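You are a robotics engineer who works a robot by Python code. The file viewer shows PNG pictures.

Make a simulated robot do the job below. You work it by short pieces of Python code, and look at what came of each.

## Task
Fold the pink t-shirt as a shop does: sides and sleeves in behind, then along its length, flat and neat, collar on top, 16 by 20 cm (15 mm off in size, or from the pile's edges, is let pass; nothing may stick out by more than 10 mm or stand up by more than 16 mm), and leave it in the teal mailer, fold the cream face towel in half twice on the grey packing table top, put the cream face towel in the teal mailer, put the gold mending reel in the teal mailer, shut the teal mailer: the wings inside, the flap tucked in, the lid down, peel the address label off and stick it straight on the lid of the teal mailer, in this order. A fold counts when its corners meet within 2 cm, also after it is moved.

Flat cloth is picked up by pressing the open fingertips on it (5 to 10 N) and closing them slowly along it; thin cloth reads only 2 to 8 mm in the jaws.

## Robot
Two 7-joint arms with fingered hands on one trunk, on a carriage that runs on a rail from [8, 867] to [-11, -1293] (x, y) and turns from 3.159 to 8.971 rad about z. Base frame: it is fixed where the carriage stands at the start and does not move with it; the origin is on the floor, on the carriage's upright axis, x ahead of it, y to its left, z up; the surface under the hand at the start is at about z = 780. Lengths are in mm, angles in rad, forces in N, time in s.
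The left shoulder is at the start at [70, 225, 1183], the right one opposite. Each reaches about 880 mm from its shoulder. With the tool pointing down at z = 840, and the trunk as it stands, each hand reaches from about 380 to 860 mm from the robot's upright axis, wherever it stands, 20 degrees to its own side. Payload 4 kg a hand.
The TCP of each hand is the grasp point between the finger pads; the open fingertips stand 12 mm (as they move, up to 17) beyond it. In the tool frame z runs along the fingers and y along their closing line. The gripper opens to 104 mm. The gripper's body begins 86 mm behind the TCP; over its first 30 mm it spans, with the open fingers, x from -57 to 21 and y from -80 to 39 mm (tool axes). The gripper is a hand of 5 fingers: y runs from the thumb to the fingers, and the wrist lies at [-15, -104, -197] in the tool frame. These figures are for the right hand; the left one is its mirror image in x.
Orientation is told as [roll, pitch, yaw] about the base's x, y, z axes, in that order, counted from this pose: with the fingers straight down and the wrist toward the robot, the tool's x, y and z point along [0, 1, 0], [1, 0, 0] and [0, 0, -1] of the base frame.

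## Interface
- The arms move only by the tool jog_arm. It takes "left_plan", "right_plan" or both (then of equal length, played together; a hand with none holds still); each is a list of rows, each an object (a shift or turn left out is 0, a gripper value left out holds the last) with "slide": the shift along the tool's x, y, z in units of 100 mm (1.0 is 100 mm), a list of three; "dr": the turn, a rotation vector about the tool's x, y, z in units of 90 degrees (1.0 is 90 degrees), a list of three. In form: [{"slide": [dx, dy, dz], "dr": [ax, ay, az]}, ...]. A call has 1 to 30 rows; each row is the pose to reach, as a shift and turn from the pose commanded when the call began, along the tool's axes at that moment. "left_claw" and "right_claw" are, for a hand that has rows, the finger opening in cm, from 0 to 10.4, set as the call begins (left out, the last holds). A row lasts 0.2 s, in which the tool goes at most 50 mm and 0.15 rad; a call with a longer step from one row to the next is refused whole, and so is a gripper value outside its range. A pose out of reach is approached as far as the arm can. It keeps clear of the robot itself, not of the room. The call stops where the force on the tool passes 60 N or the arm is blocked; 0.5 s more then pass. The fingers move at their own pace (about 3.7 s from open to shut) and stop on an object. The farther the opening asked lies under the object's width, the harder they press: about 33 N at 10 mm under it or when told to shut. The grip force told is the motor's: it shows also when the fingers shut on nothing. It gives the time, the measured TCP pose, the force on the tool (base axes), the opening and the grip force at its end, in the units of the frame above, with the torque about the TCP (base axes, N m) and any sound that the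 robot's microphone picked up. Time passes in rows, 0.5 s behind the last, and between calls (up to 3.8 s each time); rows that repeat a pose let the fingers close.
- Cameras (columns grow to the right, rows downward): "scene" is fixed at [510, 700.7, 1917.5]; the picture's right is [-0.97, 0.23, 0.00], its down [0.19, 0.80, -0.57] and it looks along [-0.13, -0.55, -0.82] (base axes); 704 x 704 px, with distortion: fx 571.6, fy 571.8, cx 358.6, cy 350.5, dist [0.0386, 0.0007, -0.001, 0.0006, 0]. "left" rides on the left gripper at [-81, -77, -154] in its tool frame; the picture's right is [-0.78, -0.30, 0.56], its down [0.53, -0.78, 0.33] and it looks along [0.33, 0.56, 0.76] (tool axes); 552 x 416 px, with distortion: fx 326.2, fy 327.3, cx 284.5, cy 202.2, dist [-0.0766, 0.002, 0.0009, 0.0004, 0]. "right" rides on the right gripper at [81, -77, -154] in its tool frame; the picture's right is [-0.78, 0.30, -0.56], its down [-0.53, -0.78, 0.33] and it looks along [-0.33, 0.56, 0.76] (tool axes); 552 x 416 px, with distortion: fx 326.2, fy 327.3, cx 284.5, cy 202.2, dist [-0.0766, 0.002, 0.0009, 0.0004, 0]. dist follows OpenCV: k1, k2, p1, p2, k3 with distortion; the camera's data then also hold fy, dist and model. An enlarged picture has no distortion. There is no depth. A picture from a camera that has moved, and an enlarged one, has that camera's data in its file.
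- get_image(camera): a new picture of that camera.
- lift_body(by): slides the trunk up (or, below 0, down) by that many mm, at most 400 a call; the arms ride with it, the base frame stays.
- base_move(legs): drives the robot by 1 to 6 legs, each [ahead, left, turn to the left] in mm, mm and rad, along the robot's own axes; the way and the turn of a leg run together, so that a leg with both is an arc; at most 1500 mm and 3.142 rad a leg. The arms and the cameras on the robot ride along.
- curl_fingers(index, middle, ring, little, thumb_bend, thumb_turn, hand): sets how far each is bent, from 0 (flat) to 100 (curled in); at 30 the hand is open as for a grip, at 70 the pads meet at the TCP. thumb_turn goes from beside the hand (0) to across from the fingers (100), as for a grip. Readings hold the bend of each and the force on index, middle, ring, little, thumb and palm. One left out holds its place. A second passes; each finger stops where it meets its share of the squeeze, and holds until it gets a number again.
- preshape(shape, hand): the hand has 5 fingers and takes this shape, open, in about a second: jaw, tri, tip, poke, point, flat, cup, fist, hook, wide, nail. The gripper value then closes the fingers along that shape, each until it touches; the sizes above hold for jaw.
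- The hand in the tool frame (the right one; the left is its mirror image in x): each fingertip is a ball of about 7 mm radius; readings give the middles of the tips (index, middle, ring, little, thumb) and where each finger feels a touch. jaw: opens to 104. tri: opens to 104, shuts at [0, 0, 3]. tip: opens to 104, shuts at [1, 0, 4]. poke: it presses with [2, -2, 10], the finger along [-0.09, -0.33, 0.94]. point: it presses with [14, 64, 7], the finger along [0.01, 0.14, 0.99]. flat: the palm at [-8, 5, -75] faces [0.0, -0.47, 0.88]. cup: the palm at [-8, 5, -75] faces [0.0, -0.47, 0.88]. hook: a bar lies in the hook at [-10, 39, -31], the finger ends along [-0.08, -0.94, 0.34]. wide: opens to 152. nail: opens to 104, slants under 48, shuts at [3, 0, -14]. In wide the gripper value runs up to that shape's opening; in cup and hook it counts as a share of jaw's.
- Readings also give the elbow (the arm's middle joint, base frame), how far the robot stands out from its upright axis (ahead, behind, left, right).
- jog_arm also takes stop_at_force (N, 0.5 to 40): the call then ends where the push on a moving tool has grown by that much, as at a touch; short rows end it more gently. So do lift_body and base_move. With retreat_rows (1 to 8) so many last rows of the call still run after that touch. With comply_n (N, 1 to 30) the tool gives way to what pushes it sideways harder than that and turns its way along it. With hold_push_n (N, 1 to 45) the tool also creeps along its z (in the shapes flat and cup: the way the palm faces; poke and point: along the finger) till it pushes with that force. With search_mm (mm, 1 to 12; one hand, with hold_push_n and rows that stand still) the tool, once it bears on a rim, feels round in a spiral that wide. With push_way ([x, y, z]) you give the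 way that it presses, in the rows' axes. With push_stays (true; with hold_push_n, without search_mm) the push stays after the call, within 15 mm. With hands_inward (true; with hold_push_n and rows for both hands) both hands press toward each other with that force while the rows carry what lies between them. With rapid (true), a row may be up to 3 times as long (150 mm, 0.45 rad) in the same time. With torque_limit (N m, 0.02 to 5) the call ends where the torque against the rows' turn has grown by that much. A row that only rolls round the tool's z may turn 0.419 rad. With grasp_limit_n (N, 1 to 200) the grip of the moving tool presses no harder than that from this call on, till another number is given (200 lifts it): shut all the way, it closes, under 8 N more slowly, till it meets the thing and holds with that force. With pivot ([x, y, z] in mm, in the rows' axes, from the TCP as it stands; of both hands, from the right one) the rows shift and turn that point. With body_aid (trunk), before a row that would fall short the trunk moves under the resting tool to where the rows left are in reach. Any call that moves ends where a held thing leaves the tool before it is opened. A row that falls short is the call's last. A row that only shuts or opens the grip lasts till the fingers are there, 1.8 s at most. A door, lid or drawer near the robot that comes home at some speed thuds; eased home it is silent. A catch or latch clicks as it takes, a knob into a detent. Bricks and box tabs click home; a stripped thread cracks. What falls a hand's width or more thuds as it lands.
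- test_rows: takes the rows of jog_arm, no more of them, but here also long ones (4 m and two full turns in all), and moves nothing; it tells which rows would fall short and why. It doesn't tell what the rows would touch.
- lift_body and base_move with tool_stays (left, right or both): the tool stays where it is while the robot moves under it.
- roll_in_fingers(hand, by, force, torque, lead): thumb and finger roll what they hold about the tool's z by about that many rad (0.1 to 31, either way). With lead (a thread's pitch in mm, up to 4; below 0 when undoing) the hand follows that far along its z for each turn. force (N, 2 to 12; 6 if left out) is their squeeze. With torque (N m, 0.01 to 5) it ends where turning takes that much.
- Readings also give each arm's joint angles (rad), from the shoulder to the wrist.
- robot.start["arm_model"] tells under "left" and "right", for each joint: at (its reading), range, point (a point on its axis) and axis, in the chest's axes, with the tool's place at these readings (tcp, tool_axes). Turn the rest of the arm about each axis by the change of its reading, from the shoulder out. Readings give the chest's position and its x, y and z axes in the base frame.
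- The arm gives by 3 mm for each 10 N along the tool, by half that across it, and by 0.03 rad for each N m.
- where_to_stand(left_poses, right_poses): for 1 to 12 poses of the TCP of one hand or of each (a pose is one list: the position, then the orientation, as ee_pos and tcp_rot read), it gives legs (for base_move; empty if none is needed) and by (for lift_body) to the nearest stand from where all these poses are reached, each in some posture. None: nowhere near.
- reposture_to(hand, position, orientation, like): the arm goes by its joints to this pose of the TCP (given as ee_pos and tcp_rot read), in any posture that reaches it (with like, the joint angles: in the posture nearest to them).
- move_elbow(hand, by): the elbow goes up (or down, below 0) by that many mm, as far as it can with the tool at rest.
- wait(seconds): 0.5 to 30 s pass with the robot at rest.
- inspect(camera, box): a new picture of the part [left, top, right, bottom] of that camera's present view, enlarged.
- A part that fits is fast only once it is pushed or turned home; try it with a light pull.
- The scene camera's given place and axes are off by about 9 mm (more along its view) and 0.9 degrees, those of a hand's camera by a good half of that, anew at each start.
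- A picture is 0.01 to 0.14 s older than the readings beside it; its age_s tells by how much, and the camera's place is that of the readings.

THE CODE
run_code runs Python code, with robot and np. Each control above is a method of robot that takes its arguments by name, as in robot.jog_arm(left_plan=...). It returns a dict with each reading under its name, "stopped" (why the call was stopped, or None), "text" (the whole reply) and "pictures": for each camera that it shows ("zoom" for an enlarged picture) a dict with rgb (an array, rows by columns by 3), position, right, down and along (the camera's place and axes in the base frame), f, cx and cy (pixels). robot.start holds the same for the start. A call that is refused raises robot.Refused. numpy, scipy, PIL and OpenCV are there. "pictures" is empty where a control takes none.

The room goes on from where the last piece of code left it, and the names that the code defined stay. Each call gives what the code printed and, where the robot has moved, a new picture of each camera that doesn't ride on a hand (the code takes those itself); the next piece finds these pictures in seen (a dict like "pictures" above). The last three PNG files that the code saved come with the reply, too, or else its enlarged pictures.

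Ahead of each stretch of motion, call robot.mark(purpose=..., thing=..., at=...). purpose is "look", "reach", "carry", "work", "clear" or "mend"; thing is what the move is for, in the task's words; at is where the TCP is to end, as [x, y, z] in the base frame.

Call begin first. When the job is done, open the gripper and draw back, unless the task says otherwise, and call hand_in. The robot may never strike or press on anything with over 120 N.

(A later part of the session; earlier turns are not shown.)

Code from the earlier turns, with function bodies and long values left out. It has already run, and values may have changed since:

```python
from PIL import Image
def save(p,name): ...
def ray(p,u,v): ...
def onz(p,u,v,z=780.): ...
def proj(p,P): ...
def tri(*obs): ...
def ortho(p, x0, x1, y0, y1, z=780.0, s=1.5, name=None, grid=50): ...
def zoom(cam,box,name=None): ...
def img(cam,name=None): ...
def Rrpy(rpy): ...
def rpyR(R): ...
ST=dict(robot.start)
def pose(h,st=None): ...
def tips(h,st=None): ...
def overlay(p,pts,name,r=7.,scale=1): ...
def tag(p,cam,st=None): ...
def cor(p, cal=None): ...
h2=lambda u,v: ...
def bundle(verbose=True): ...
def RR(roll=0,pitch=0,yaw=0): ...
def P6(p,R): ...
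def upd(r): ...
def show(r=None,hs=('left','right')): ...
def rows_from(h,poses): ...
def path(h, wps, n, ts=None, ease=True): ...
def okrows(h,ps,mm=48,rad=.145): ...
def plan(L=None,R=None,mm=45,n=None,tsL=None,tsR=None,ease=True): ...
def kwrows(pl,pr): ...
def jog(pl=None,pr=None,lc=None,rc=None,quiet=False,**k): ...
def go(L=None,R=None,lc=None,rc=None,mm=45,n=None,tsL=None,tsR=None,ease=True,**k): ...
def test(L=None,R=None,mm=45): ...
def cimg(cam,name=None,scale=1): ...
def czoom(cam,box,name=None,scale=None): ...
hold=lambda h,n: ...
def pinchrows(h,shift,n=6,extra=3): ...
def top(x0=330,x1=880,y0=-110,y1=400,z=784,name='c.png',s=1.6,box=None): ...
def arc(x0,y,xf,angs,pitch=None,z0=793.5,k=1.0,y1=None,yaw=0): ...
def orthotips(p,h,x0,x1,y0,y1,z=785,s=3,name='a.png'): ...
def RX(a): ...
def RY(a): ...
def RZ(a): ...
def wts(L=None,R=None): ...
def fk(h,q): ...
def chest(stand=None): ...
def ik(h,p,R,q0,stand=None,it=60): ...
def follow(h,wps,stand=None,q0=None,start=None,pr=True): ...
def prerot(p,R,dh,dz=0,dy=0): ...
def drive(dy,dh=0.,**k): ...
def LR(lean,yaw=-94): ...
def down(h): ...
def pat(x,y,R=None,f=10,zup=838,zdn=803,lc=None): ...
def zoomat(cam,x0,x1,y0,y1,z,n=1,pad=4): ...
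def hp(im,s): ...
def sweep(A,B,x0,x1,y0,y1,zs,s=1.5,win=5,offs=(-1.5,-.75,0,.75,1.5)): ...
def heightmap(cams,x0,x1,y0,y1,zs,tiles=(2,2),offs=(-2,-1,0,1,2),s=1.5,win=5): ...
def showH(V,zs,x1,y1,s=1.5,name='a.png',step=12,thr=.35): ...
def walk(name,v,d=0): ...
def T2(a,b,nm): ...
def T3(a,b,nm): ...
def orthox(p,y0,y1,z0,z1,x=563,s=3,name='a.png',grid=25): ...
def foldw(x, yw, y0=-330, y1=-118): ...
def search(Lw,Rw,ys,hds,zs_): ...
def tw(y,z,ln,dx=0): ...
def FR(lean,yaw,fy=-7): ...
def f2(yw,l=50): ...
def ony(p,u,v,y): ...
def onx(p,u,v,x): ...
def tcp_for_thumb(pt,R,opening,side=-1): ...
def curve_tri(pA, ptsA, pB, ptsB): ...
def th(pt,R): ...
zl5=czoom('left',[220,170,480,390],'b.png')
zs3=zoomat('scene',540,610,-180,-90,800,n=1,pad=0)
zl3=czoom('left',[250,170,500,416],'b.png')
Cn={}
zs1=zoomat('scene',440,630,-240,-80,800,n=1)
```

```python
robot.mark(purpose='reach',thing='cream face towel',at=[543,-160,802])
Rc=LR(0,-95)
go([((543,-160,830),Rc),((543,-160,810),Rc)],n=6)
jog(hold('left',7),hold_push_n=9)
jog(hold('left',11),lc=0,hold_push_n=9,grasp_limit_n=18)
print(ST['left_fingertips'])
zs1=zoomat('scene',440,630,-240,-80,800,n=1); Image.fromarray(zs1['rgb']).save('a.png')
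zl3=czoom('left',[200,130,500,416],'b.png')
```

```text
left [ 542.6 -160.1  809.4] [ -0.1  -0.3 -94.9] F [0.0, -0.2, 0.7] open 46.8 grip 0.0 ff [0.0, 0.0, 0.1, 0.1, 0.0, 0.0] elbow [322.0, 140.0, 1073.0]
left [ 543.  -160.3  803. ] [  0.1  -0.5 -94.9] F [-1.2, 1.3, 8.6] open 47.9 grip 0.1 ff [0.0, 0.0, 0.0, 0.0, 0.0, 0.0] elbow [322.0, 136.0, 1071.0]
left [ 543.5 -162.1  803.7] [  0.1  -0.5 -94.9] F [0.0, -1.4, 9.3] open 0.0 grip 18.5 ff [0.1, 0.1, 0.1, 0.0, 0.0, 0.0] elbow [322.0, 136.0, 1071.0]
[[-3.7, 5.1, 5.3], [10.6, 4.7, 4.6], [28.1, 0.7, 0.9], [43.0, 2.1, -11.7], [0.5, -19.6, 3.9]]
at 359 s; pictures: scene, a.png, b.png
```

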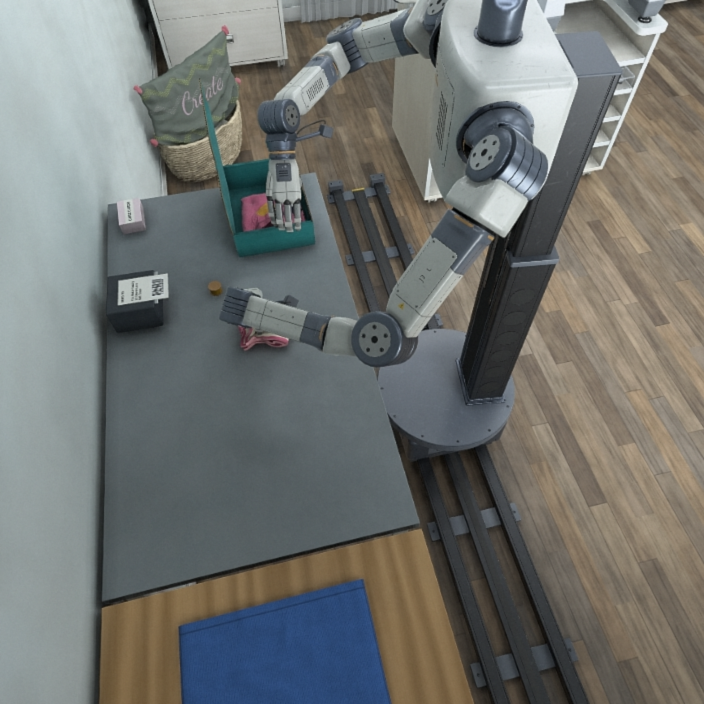

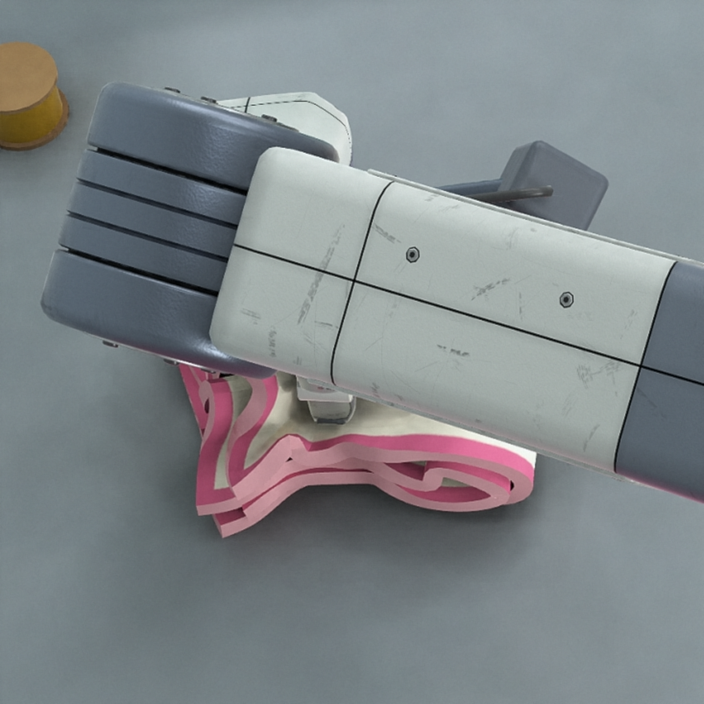

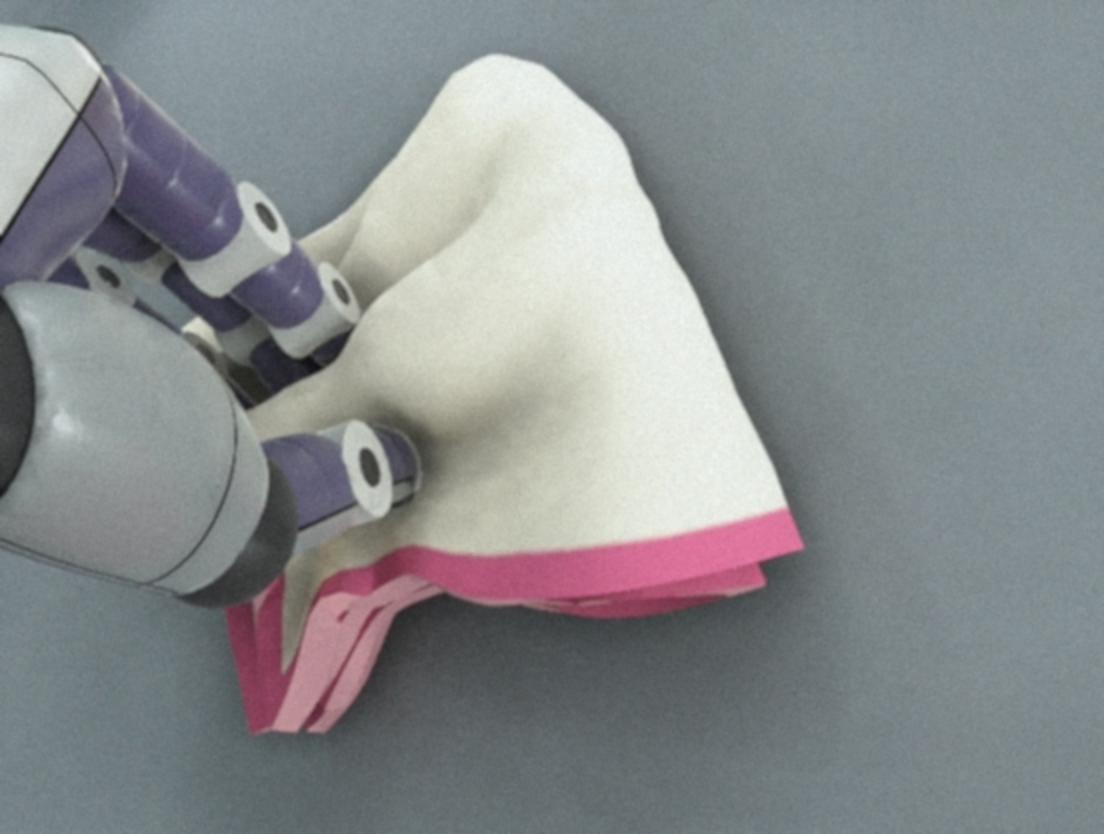

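```python
robot.mark(purpose='carry',thing='cream face towel',at=[470,-525,830])
go([((542,-162,830),Rc),((525,-165,880),Rc)],[((415,-360,1000),LR(0,73))],n=8)
print(ST['left_fingertips'])
zs1=zoomat('scene',420,620,-240,-80,850,n=1); Image.fromarray(zs1['rgb']).save('a.png')
zl3=czoom('left',[200,130,500,416],'b.png')
zr=czoom('right',[150,50,400,260],'c.png')
```

```text
left [ 524.  -162.7  874.9] [ -0.1   0.6 -94.9] F [-0.1, 0.2, -0.6] open 0.0 grip 17.9 ff [0.1, 0.0, 0.1, 0.1, 0.1, 0.1] elbow [324.0, 166.0, 1090.0]
right [ 416.  -360.   999.9] [ 0.   0.2 72.8] F [-0.2, 0.1, 0.0] open 39.6 grip 0.1 ff [0.1, 0.0, 0.0, 0.1, 0.1, 0.0] elbow [184.0, -698.0, 1167.0]
[[-3.9, 4.8, 3.9], [10.4, 3.7, 5.3], [28.1, 0.7, 0.9], [42.1, 2.0, -12.5], [-0.4, -20.0, 3.2]]
at 361 s; pictures: scene, a.png, b.png, c.png
```

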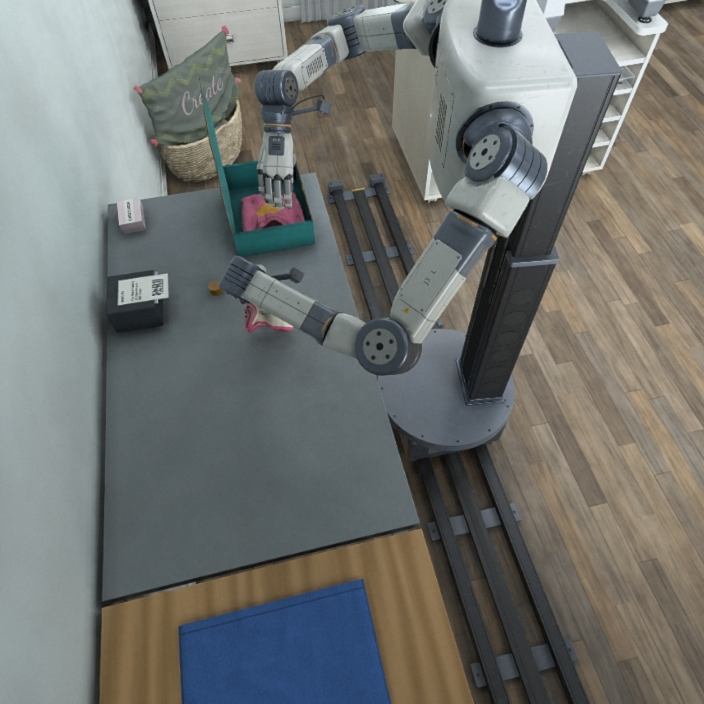

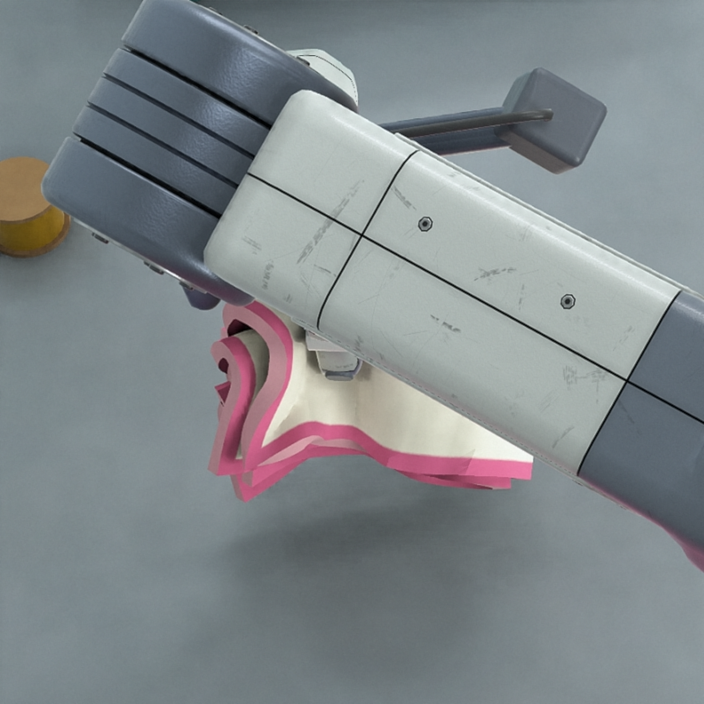

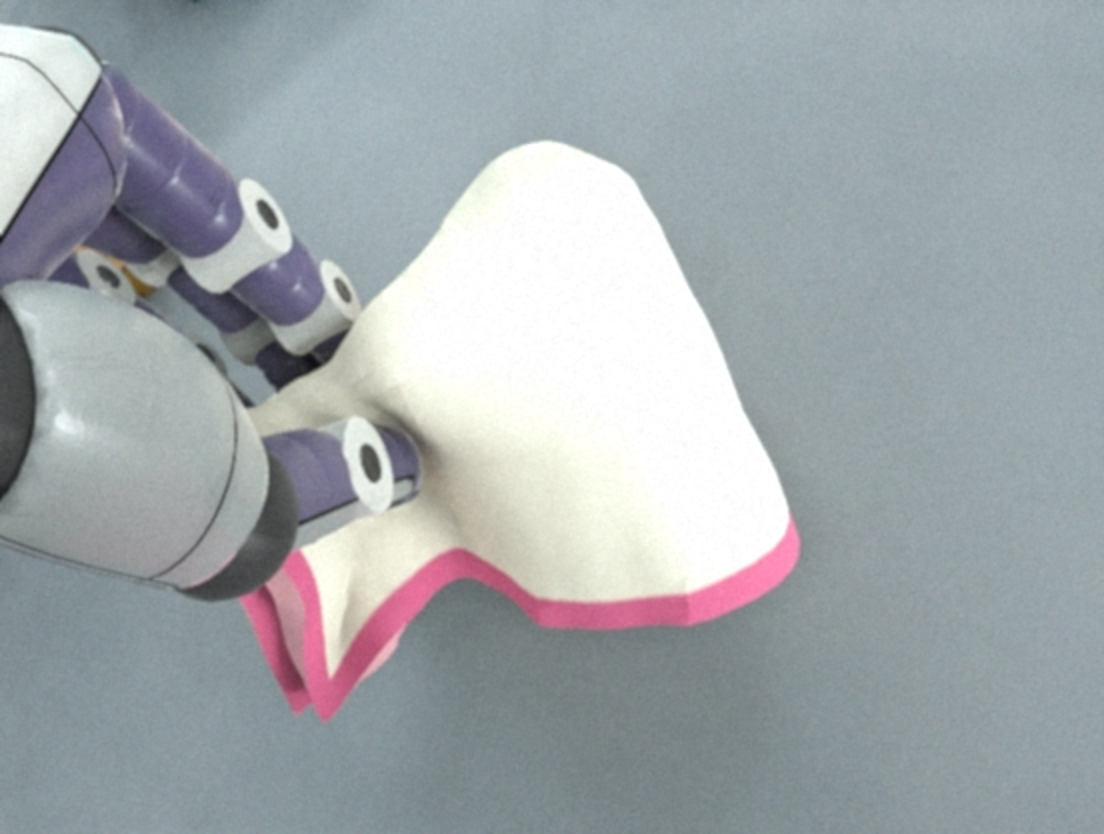

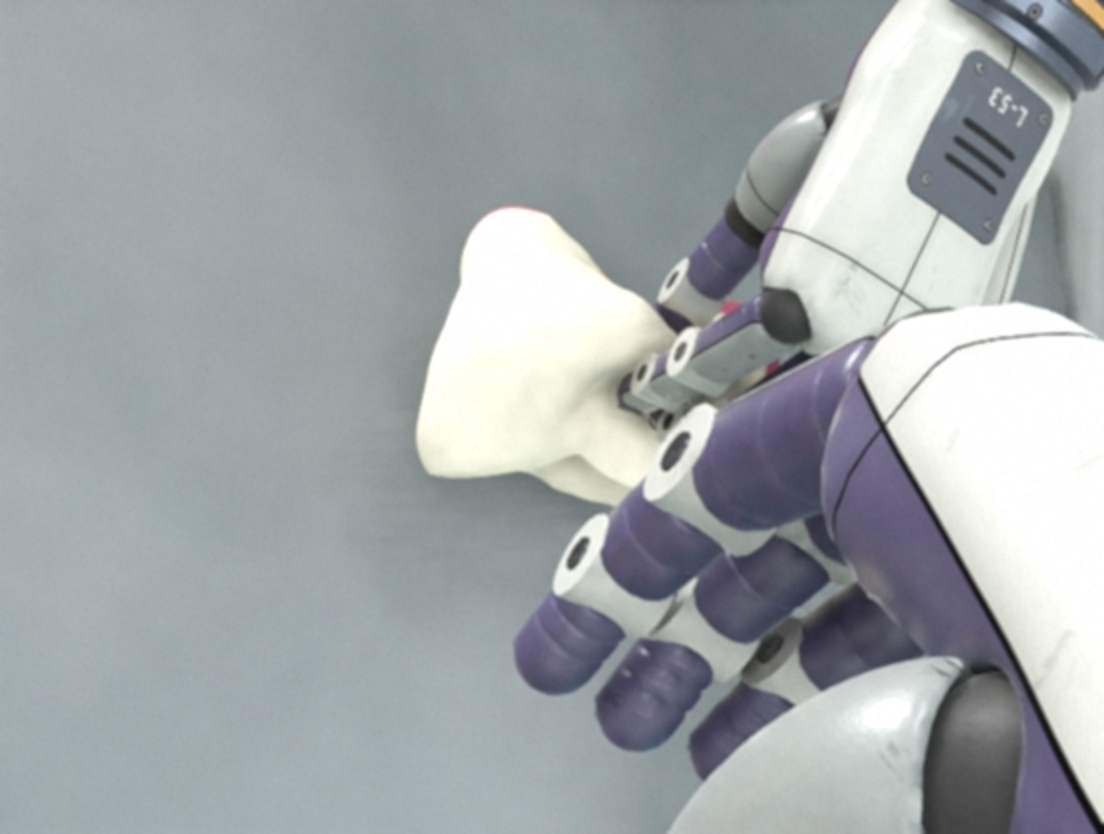

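```python
go([((474,-180,940),Rc)],[((420,-386,1071),LR(0,65))],n=6)
drive(-342)
zr=czoom('right',[90,0,330,280],'c.png')
zl3=cimg('left','b.png',2)
t=test([((473,-528,825),Rc)])
```

```text
left [ 474.5 -179.4  940.5] [ -0.2   0.1 -94.9] F [-0.1, -0.1, -0.4] open 0.0 grip 17.5 ff [0.0, 0.0, 0.0, 0.0, 0.0, 0.0] elbow [320.0, 187.0, 1102.0]
right [ 419.8 -385.8 1070.3] [ 0.4 -0.3 65. ] F [-0.3, -0.2, 0.2] open 39.6 grip 0.0 ff [0.0, 0.1, 0.0, 0.0, 0.1, 0.0] elbow [175.0, -716.0, 1198.0]
left [ 471.1 -525.9  940. ] [  0.1  -0.3 -95.3] F [-0.1, 0.1, -0.3] open 0.0 grip 18.2 ff [0.0, 0.0, 0.0, 0.1, 0.0, 0.0] elbow [318.0, -158.0, 1102.0]
right [ 416.1 -731.7 1070.6] [ 0.4 -0.2 64.8] F [-0.4, -0.1, 0.0] open 39.6 grip 0.0 ff [0.0, 0.0, 0.0, 0.1, 0.0, 0.0] elbow [170.0, -1061.0, 1198.0]
[-5.2, -535.0, 1302.7] [-6.6, -536.4, -0.152]
4 every row is in reach
left fingertips at the last pose, as now bent (base frame): [[469.0, -533.0, 820.0], [484.0, -533.0, 819.0], [501.0, -532.0, 824.0], [515.0, -534.0, 837.0], [475.0, -508.0, 821.0]]
at 366 s; pictures: scene, c.png, b.png
```

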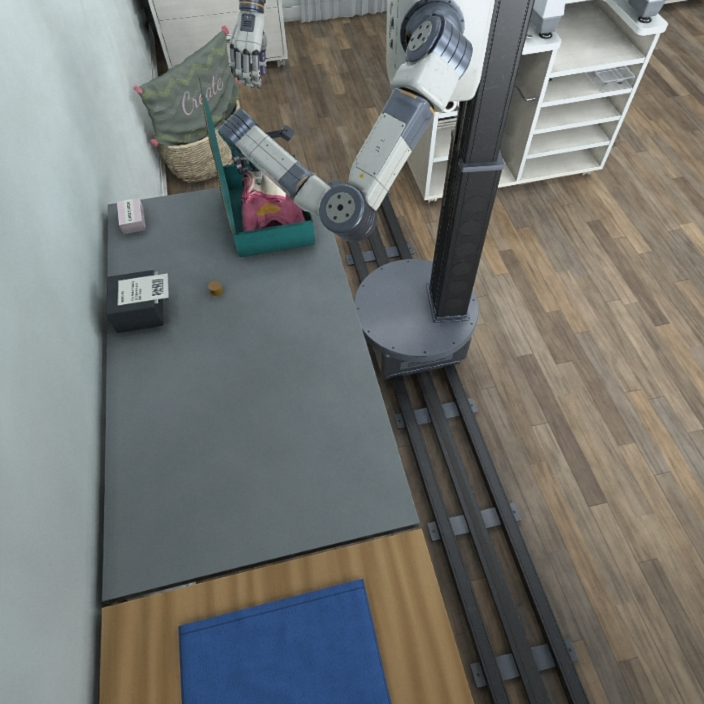

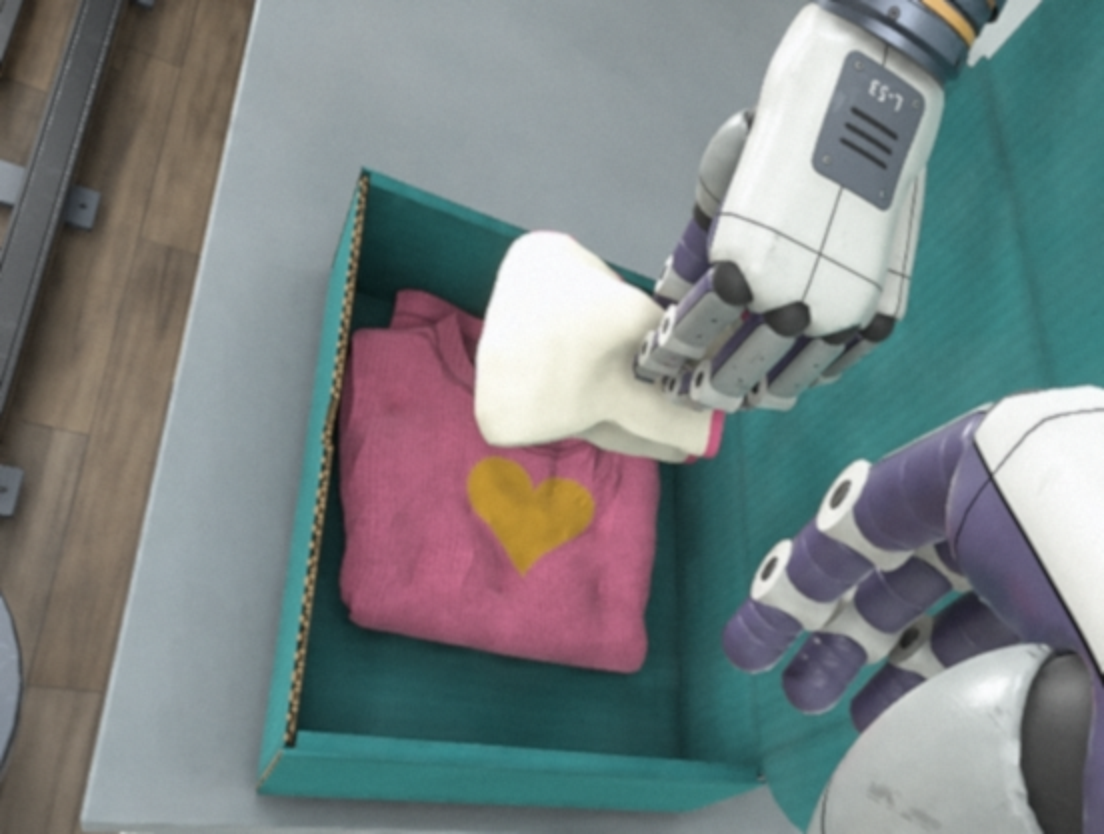

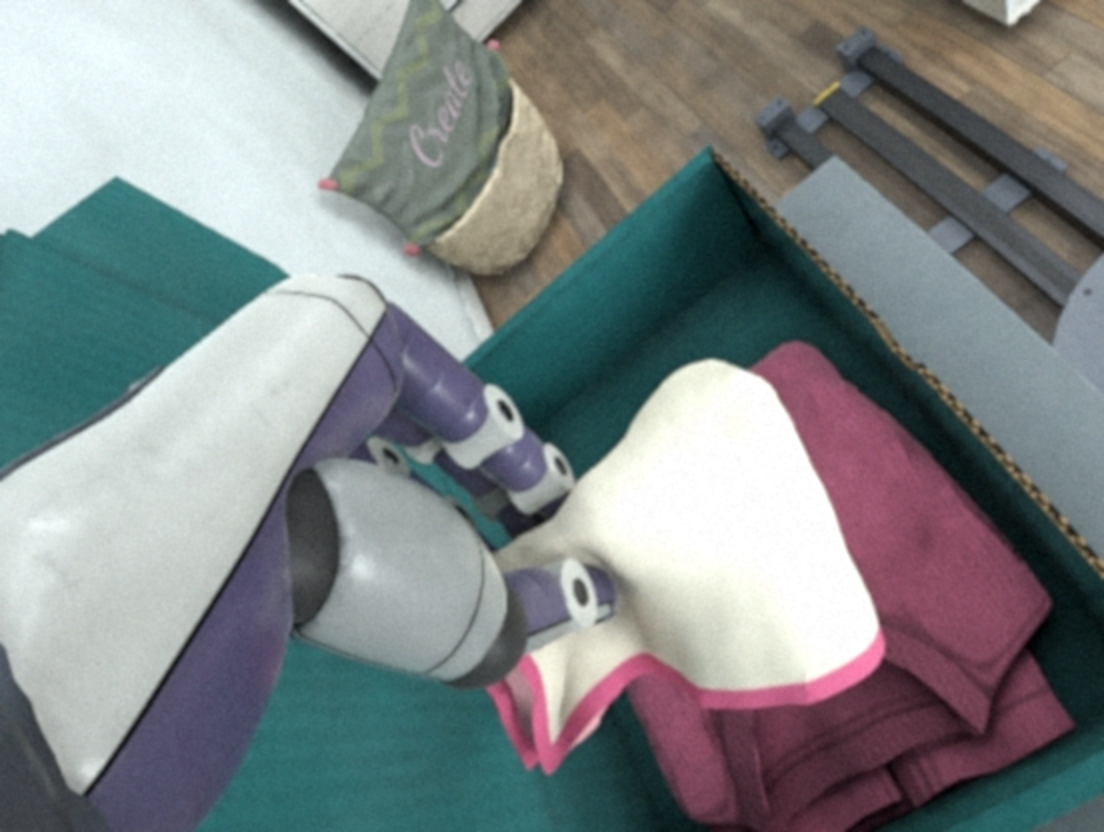

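```python
zA=czoom('right',[90,50,290,280])
go([((473,-520,860),Rc),((473,-520,826),Rc)],n=9,quiet=True)
jog(hold('left',6),hold_push_n=3.5)
p0,R0_=pose('left')
zB=czoom('right',[90,50,290,280],'a.png')
go([(p0+[0,-12,0],R0_)],n=5)
zr=czoom('right',[90,50,290,280],'b.png')
zl3=cimg('left','c.png',2)
```

```text
left [ 472.9 -520.7  827.7] [  0.3   0.2 -94.8] F [0.0, -0.2, 3.7] open 0.0 grip 18.1 ff [0.0, 0.0, 0.0, 0.0, 0.0, 0.0] elbow [293.0, -174.0, 1067.0]
left [ 472.5 -531.9  827. ] [  0.2   0.3 -94.8] F [0.0, 1.7, 2.7] open 0.0 grip 18.2 ff [0.0, 0.1, 0.1, 0.1, 0.1, 0.1] elbow [296.0, -182.0, 1065.0]
at 372 s; pictures: scene, a.png, b.png, c.png
```

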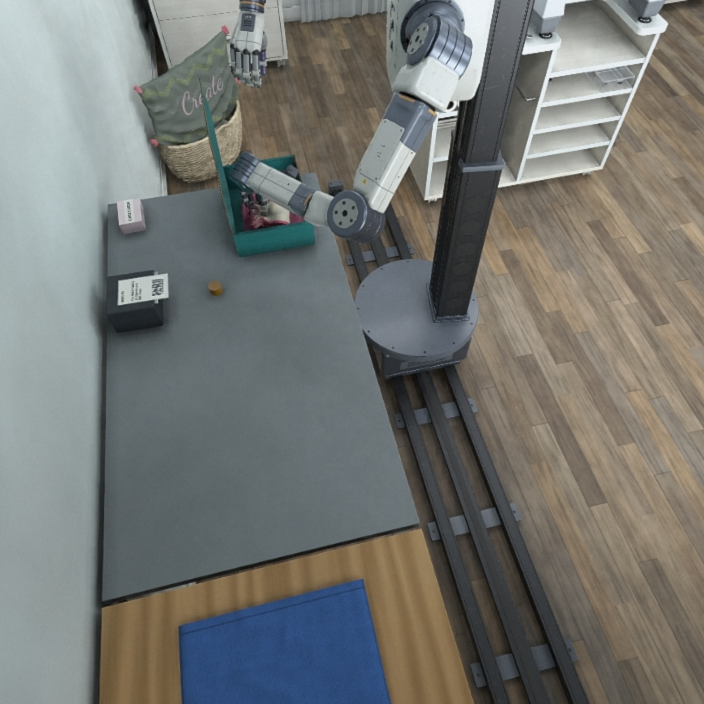

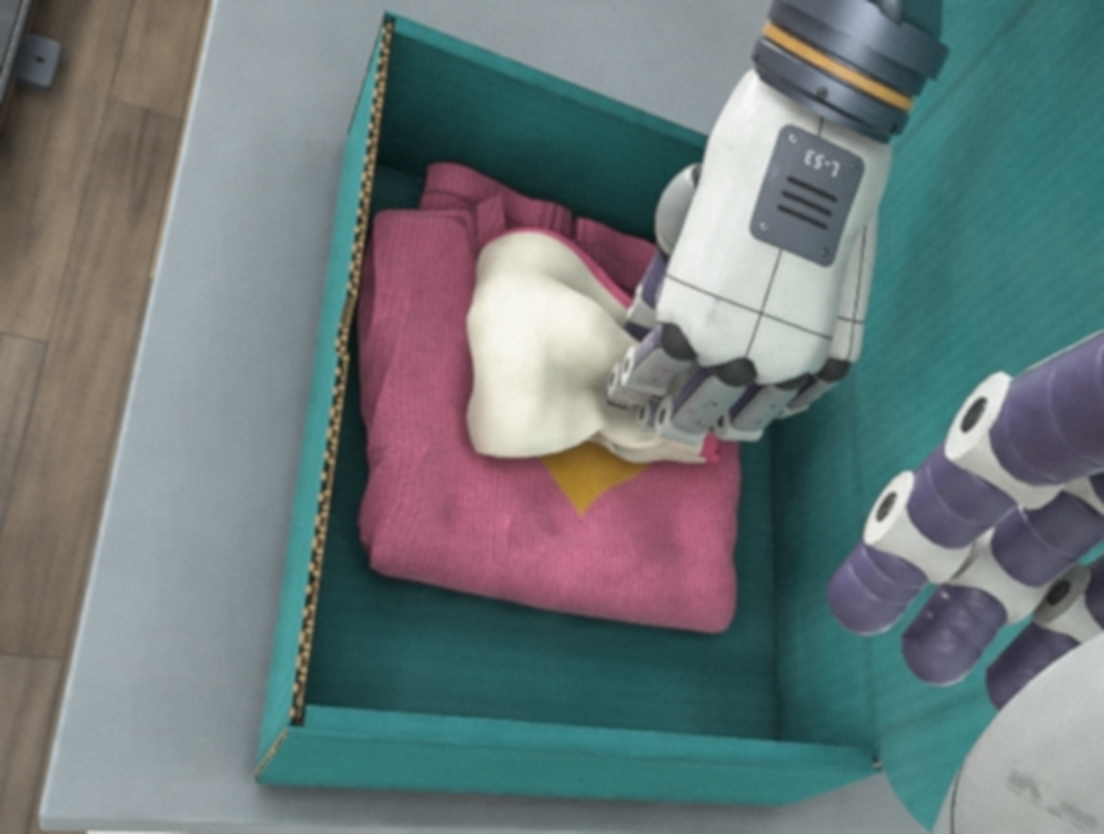

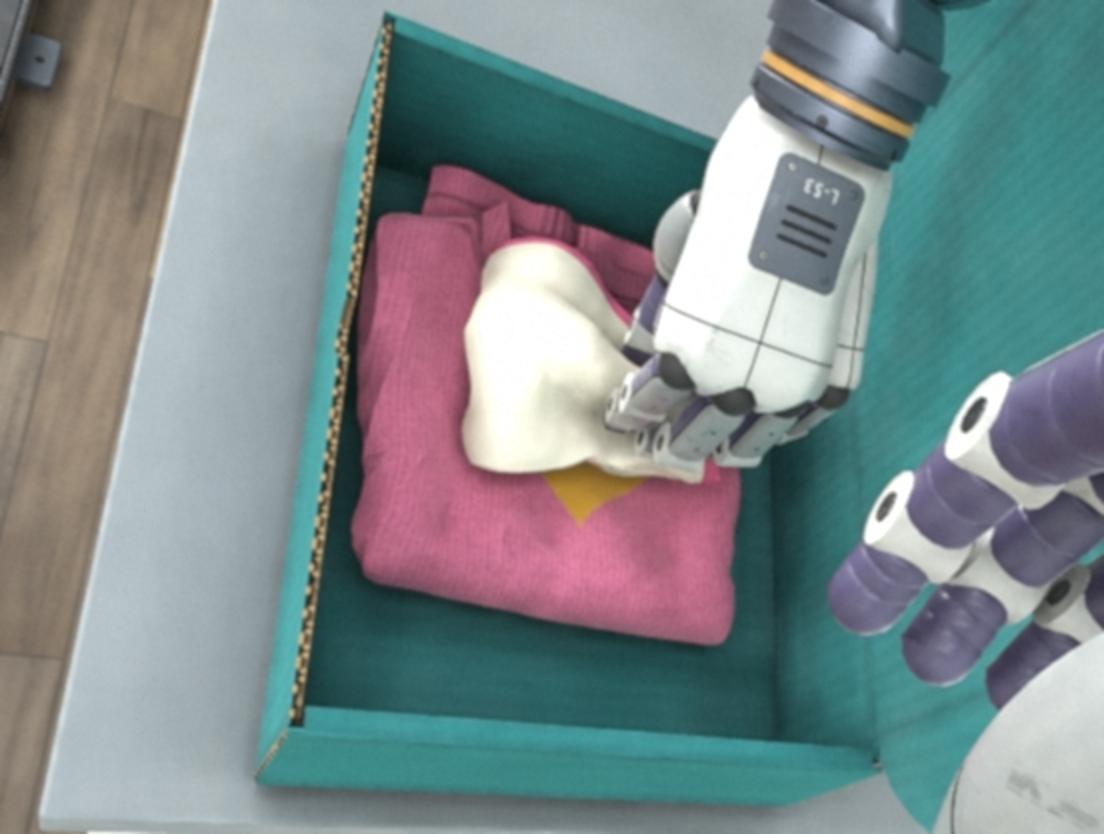

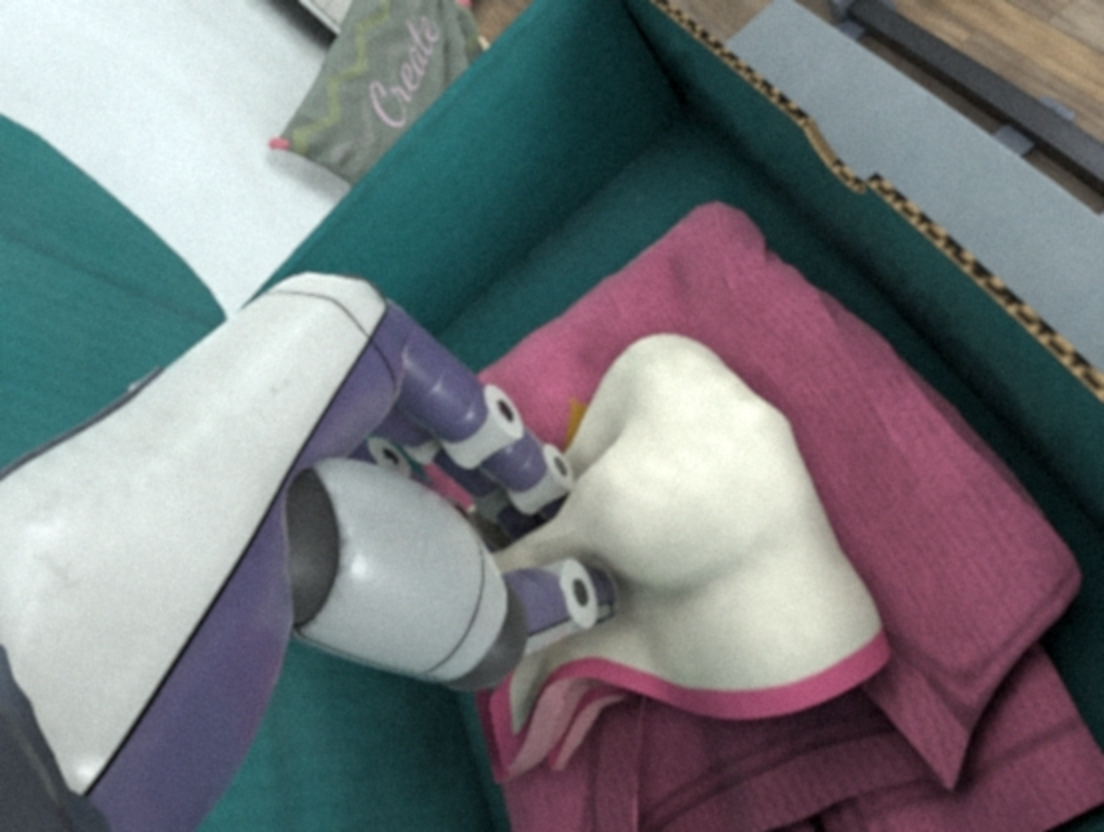

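```python
jog(hold('left',9),lc=46,hold_push_n=3)
print(ST['left_fingertips'])
zr=czoom('right',[90,50,290,280],'b.png')
zl3=cimg('left','c.png',2)
zs1=zoomat('scene',380,560,-620,-450,820,n=1); Image.fromarray(zs1['rgb']).save('a.png')
```

```text
left [ 471.9 -532.8  823.7] [  0.2   0.2 -94.8] F [-0.4, -0.4, 1.7] open 36.6 grip 0.7 ff [0.1, 0.0, 0.1, 0.0, 0.0, 0.0] elbow [296.0, -183.0, 1064.0]
[[-6.2, 24.6, 3.3], [11.4, 26.7, 4.2], [26.6, 21.6, 0.0], [43.4, 22.9, -11.6], [0.2, -23.5, 3.1]]
at 375 s; pictures: scene, b.png, c.png, a.png
```

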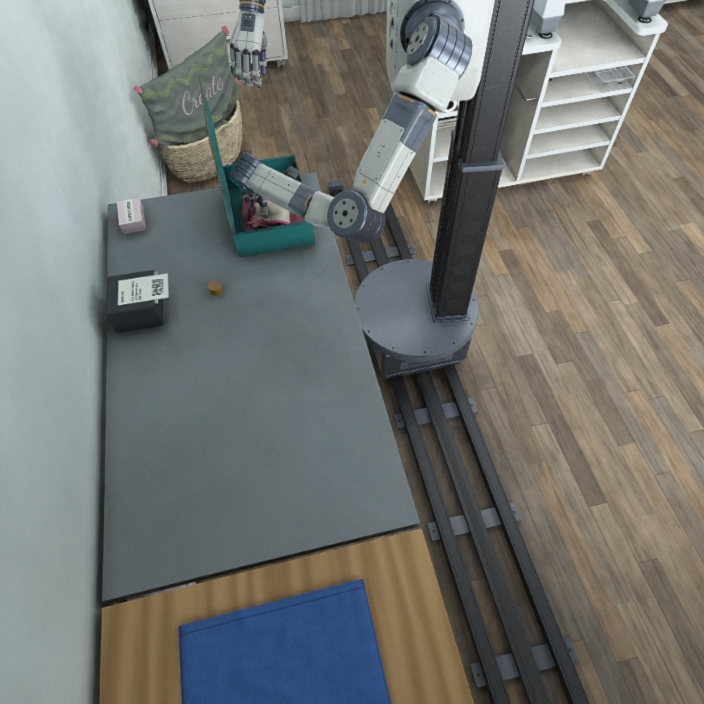

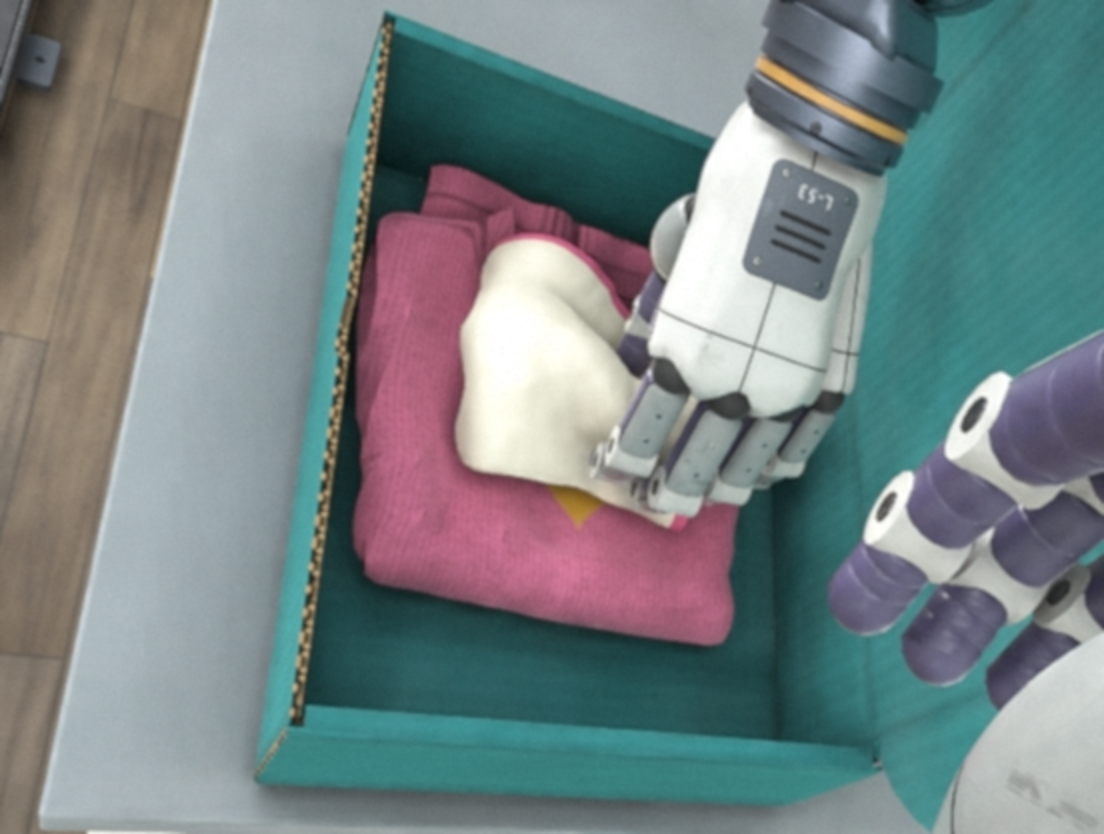

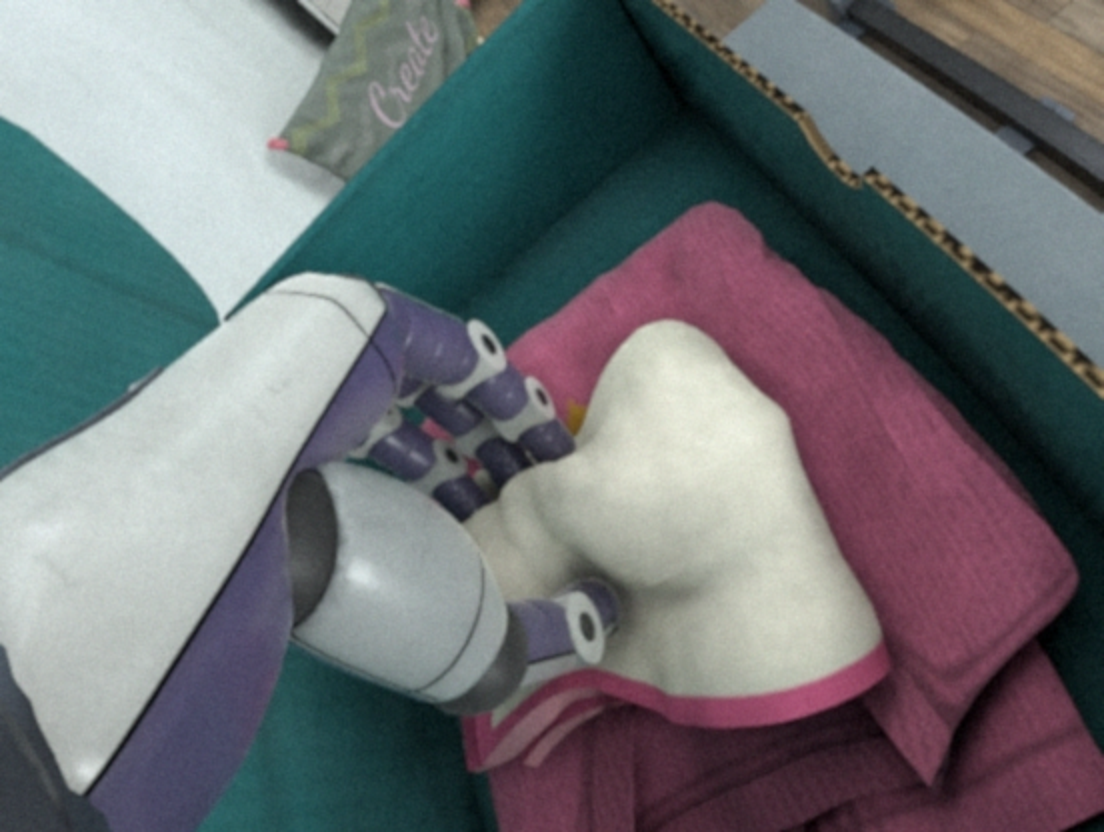

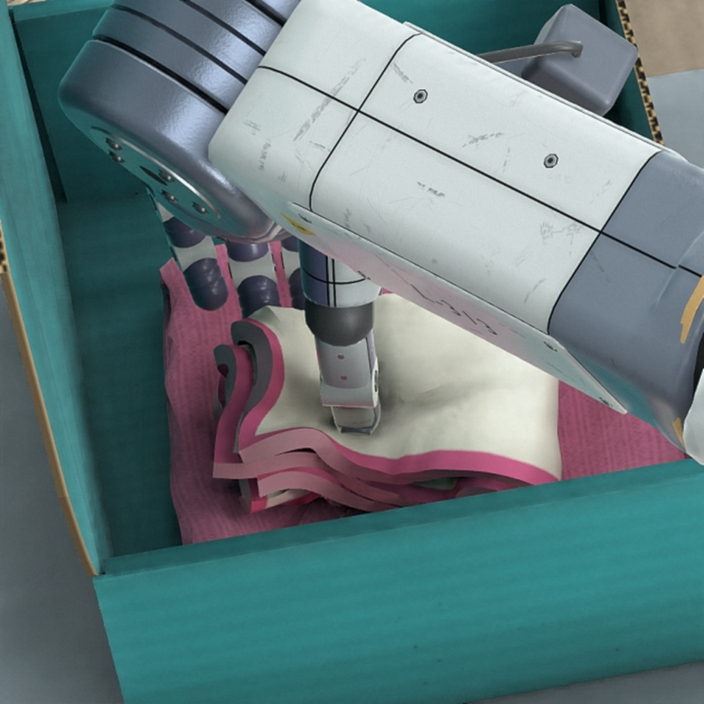

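```python
jog(hold('left',6),lc=62,hold_push_n=2.5)
robot.mark(purpose='clear',thing='cream face towel',at=[470,-530,900])
go([((471,-532,850),Rc),((466,-528,905),LR(0,-80))],n=7)
zr=czoom('right',[90,50,290,280],'b.png')
zl3=czoom('left',[200,120,552,416],'c.png')
zs1=zoomat('scene',380,560,-620,-450,820,n=1); Image.fromarray(zs1['rgb']).save('a.png')
```

```text
left [ 472.6 -532.2  821.9] [  0.2   0.3 -94.8] F [-0.3, 0.5, 1.0] open 45.6 grip 1.7 ff [0.1, 0.0, 0.1, 0.0, 0.1, 0.1] elbow [295.0, -184.0, 1063.0]
left [ 465.8 -528.   904. ] [ -0.1  -0.2 -80.1] F [-0.3, 0.0, -0.3] open 63.0 grip 0.0 ff [0.1, 0.0, 0.1, 0.1, 0.0, 0.1] elbow [290.0, -152.0, 1080.0]
at 380 s; pictures: scene, b.png, c.png, a.png
```

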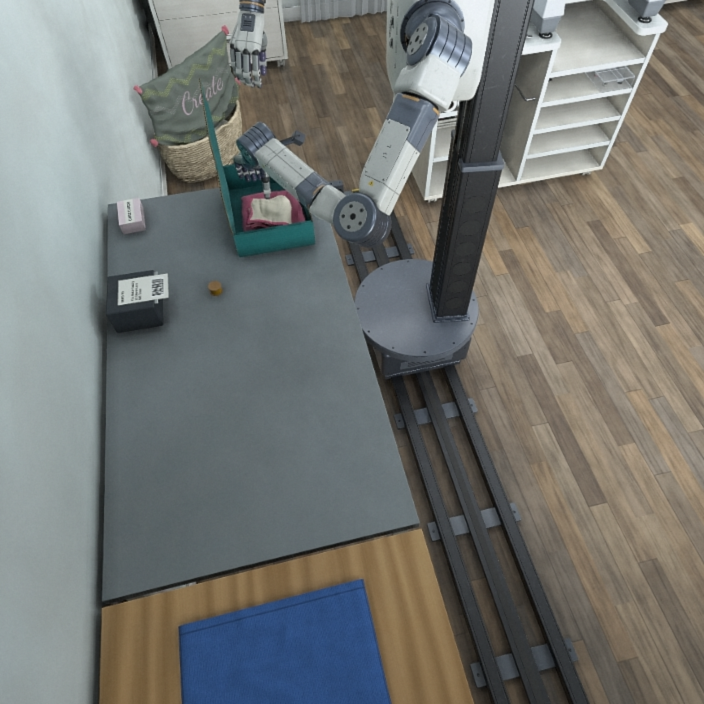

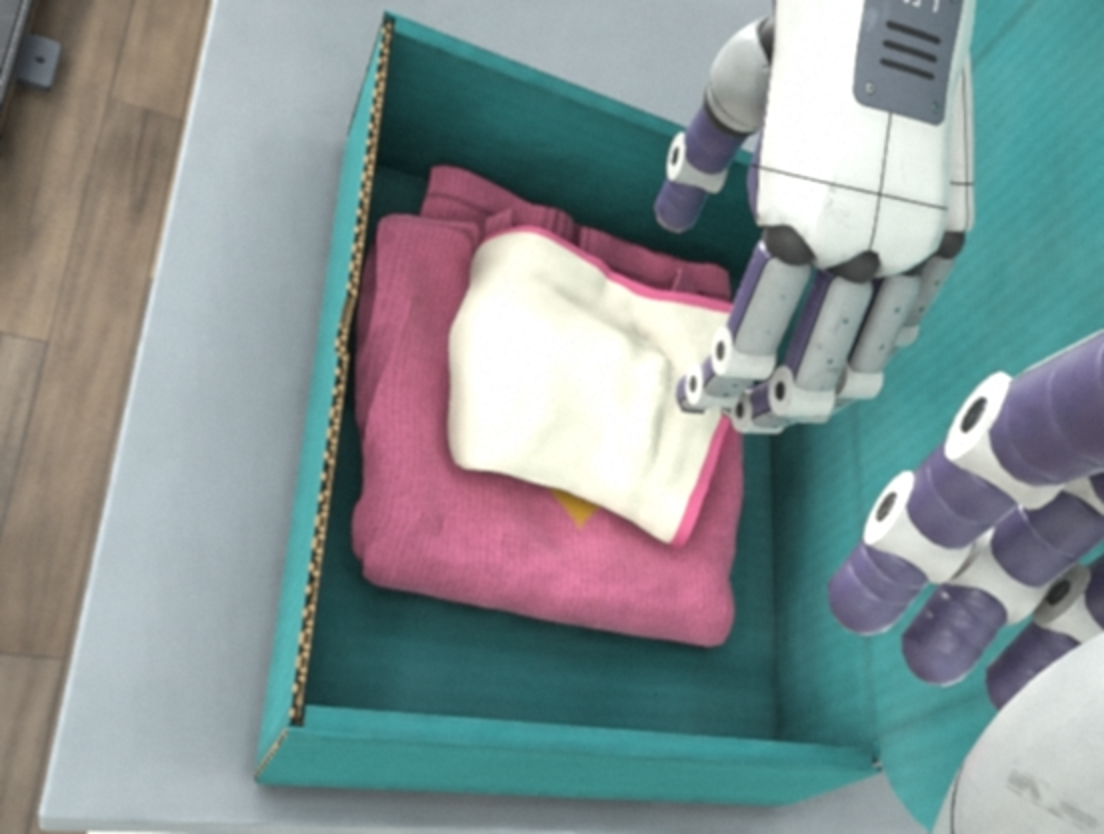

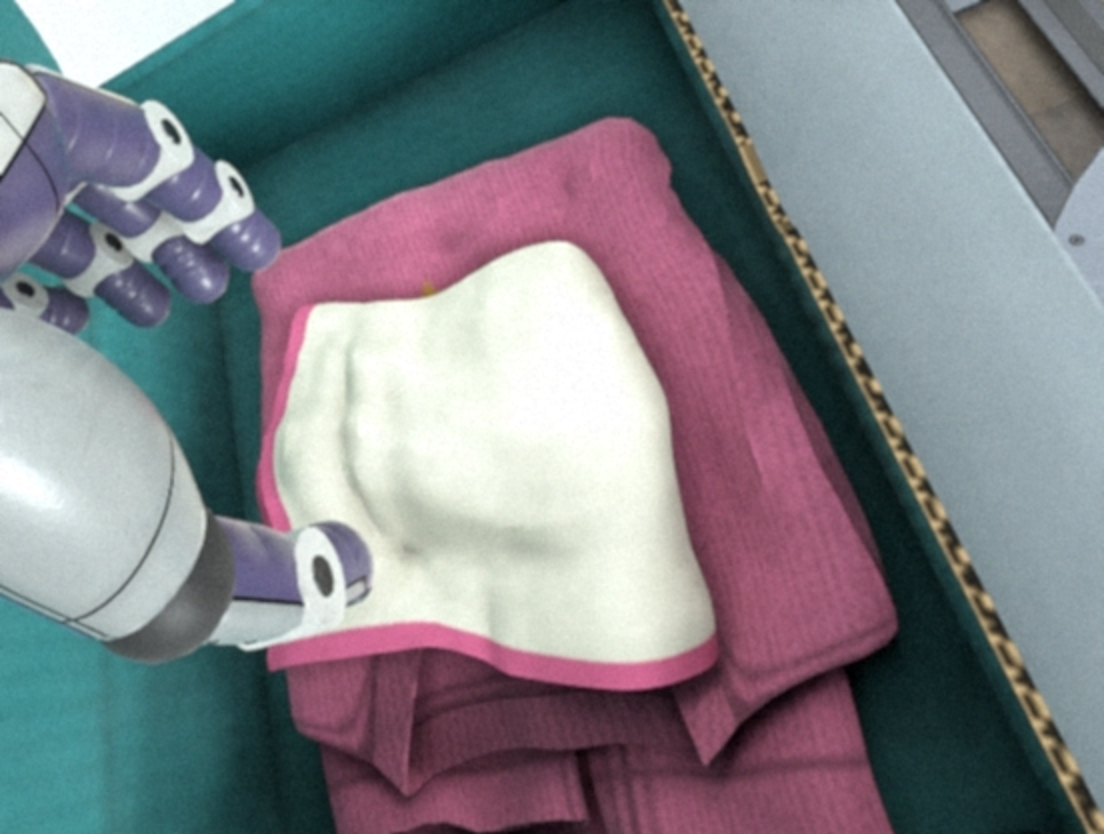

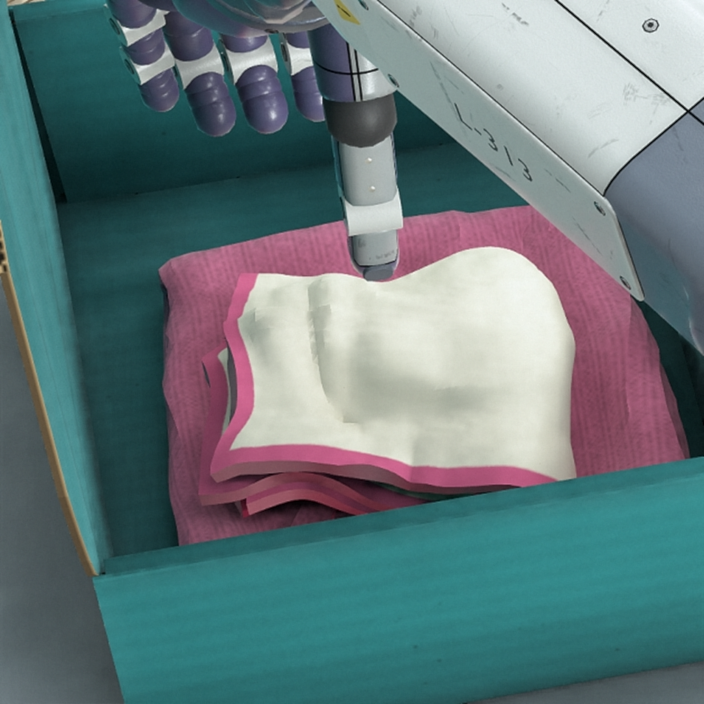

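```python
zs3=zoomat('scene',470,540,-510,-460,820,n=2,pad=0); Image.fromarray(zs3['rgb']).save('c.png')
zs2=np.arange(790,866,1.5)
V=heightmap(('left','right'),390,534,-596,-452,zs2,tiles=(1,1),offs=(-1.5,0,1.5),win=7)
Hh,C=showH(V,zs2,534,-452,step=12,thr=.3)
print(tri((zs1,212,470),(cor(zl3),*h2(270,668))), tri((zs1,240,273),(cor(zl3),*h2(300,308)),(cor(zr),*h2(680,546))))
```

```text
{-1.5: 0.552, 0: 0.486, 1.5: 0.452}
   y -458 -470 -482 -494 -506 -518 -530 -542 -554 -566 -578 -590
 528  805    .    .    .    .    .    .  812  809  806  805  803
 516    .    .    .  809    .    .  839    .    .    .    .  808
 504  829    .    .    .  791    .    .    .    .  826  824  809
 492    .    .    .    .    .    .    .    .  830  826  809  809
 480    .  824  824  824    .    .    .  835  833  811  811  809
 468  820  821  823  824  830  833  842  838  811  811  811  811
 456  820  820  821  827  829  832  842  826  812  811  811  847
 444  820  820  827  827  829    .  794  826  814  815  848  848
 432  814  814  791  829  809  839  838  832  818  818  848  848
 420  809  806  806  817  821  821  818  817  817  818  848  848
 408  802  805  808  818  823  820  818  817  811  812  848  848
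 396  800  800  808  820  823  820  818  817  811  811  812  808
(array([ 522.8, -475.7,  836.1]), [0.6, 0.6]) (array([ 501.4, -588. ,  814.7]), [1.4, 3.7, 3.2])
at 380 s; pictures: c.png, a.png
```

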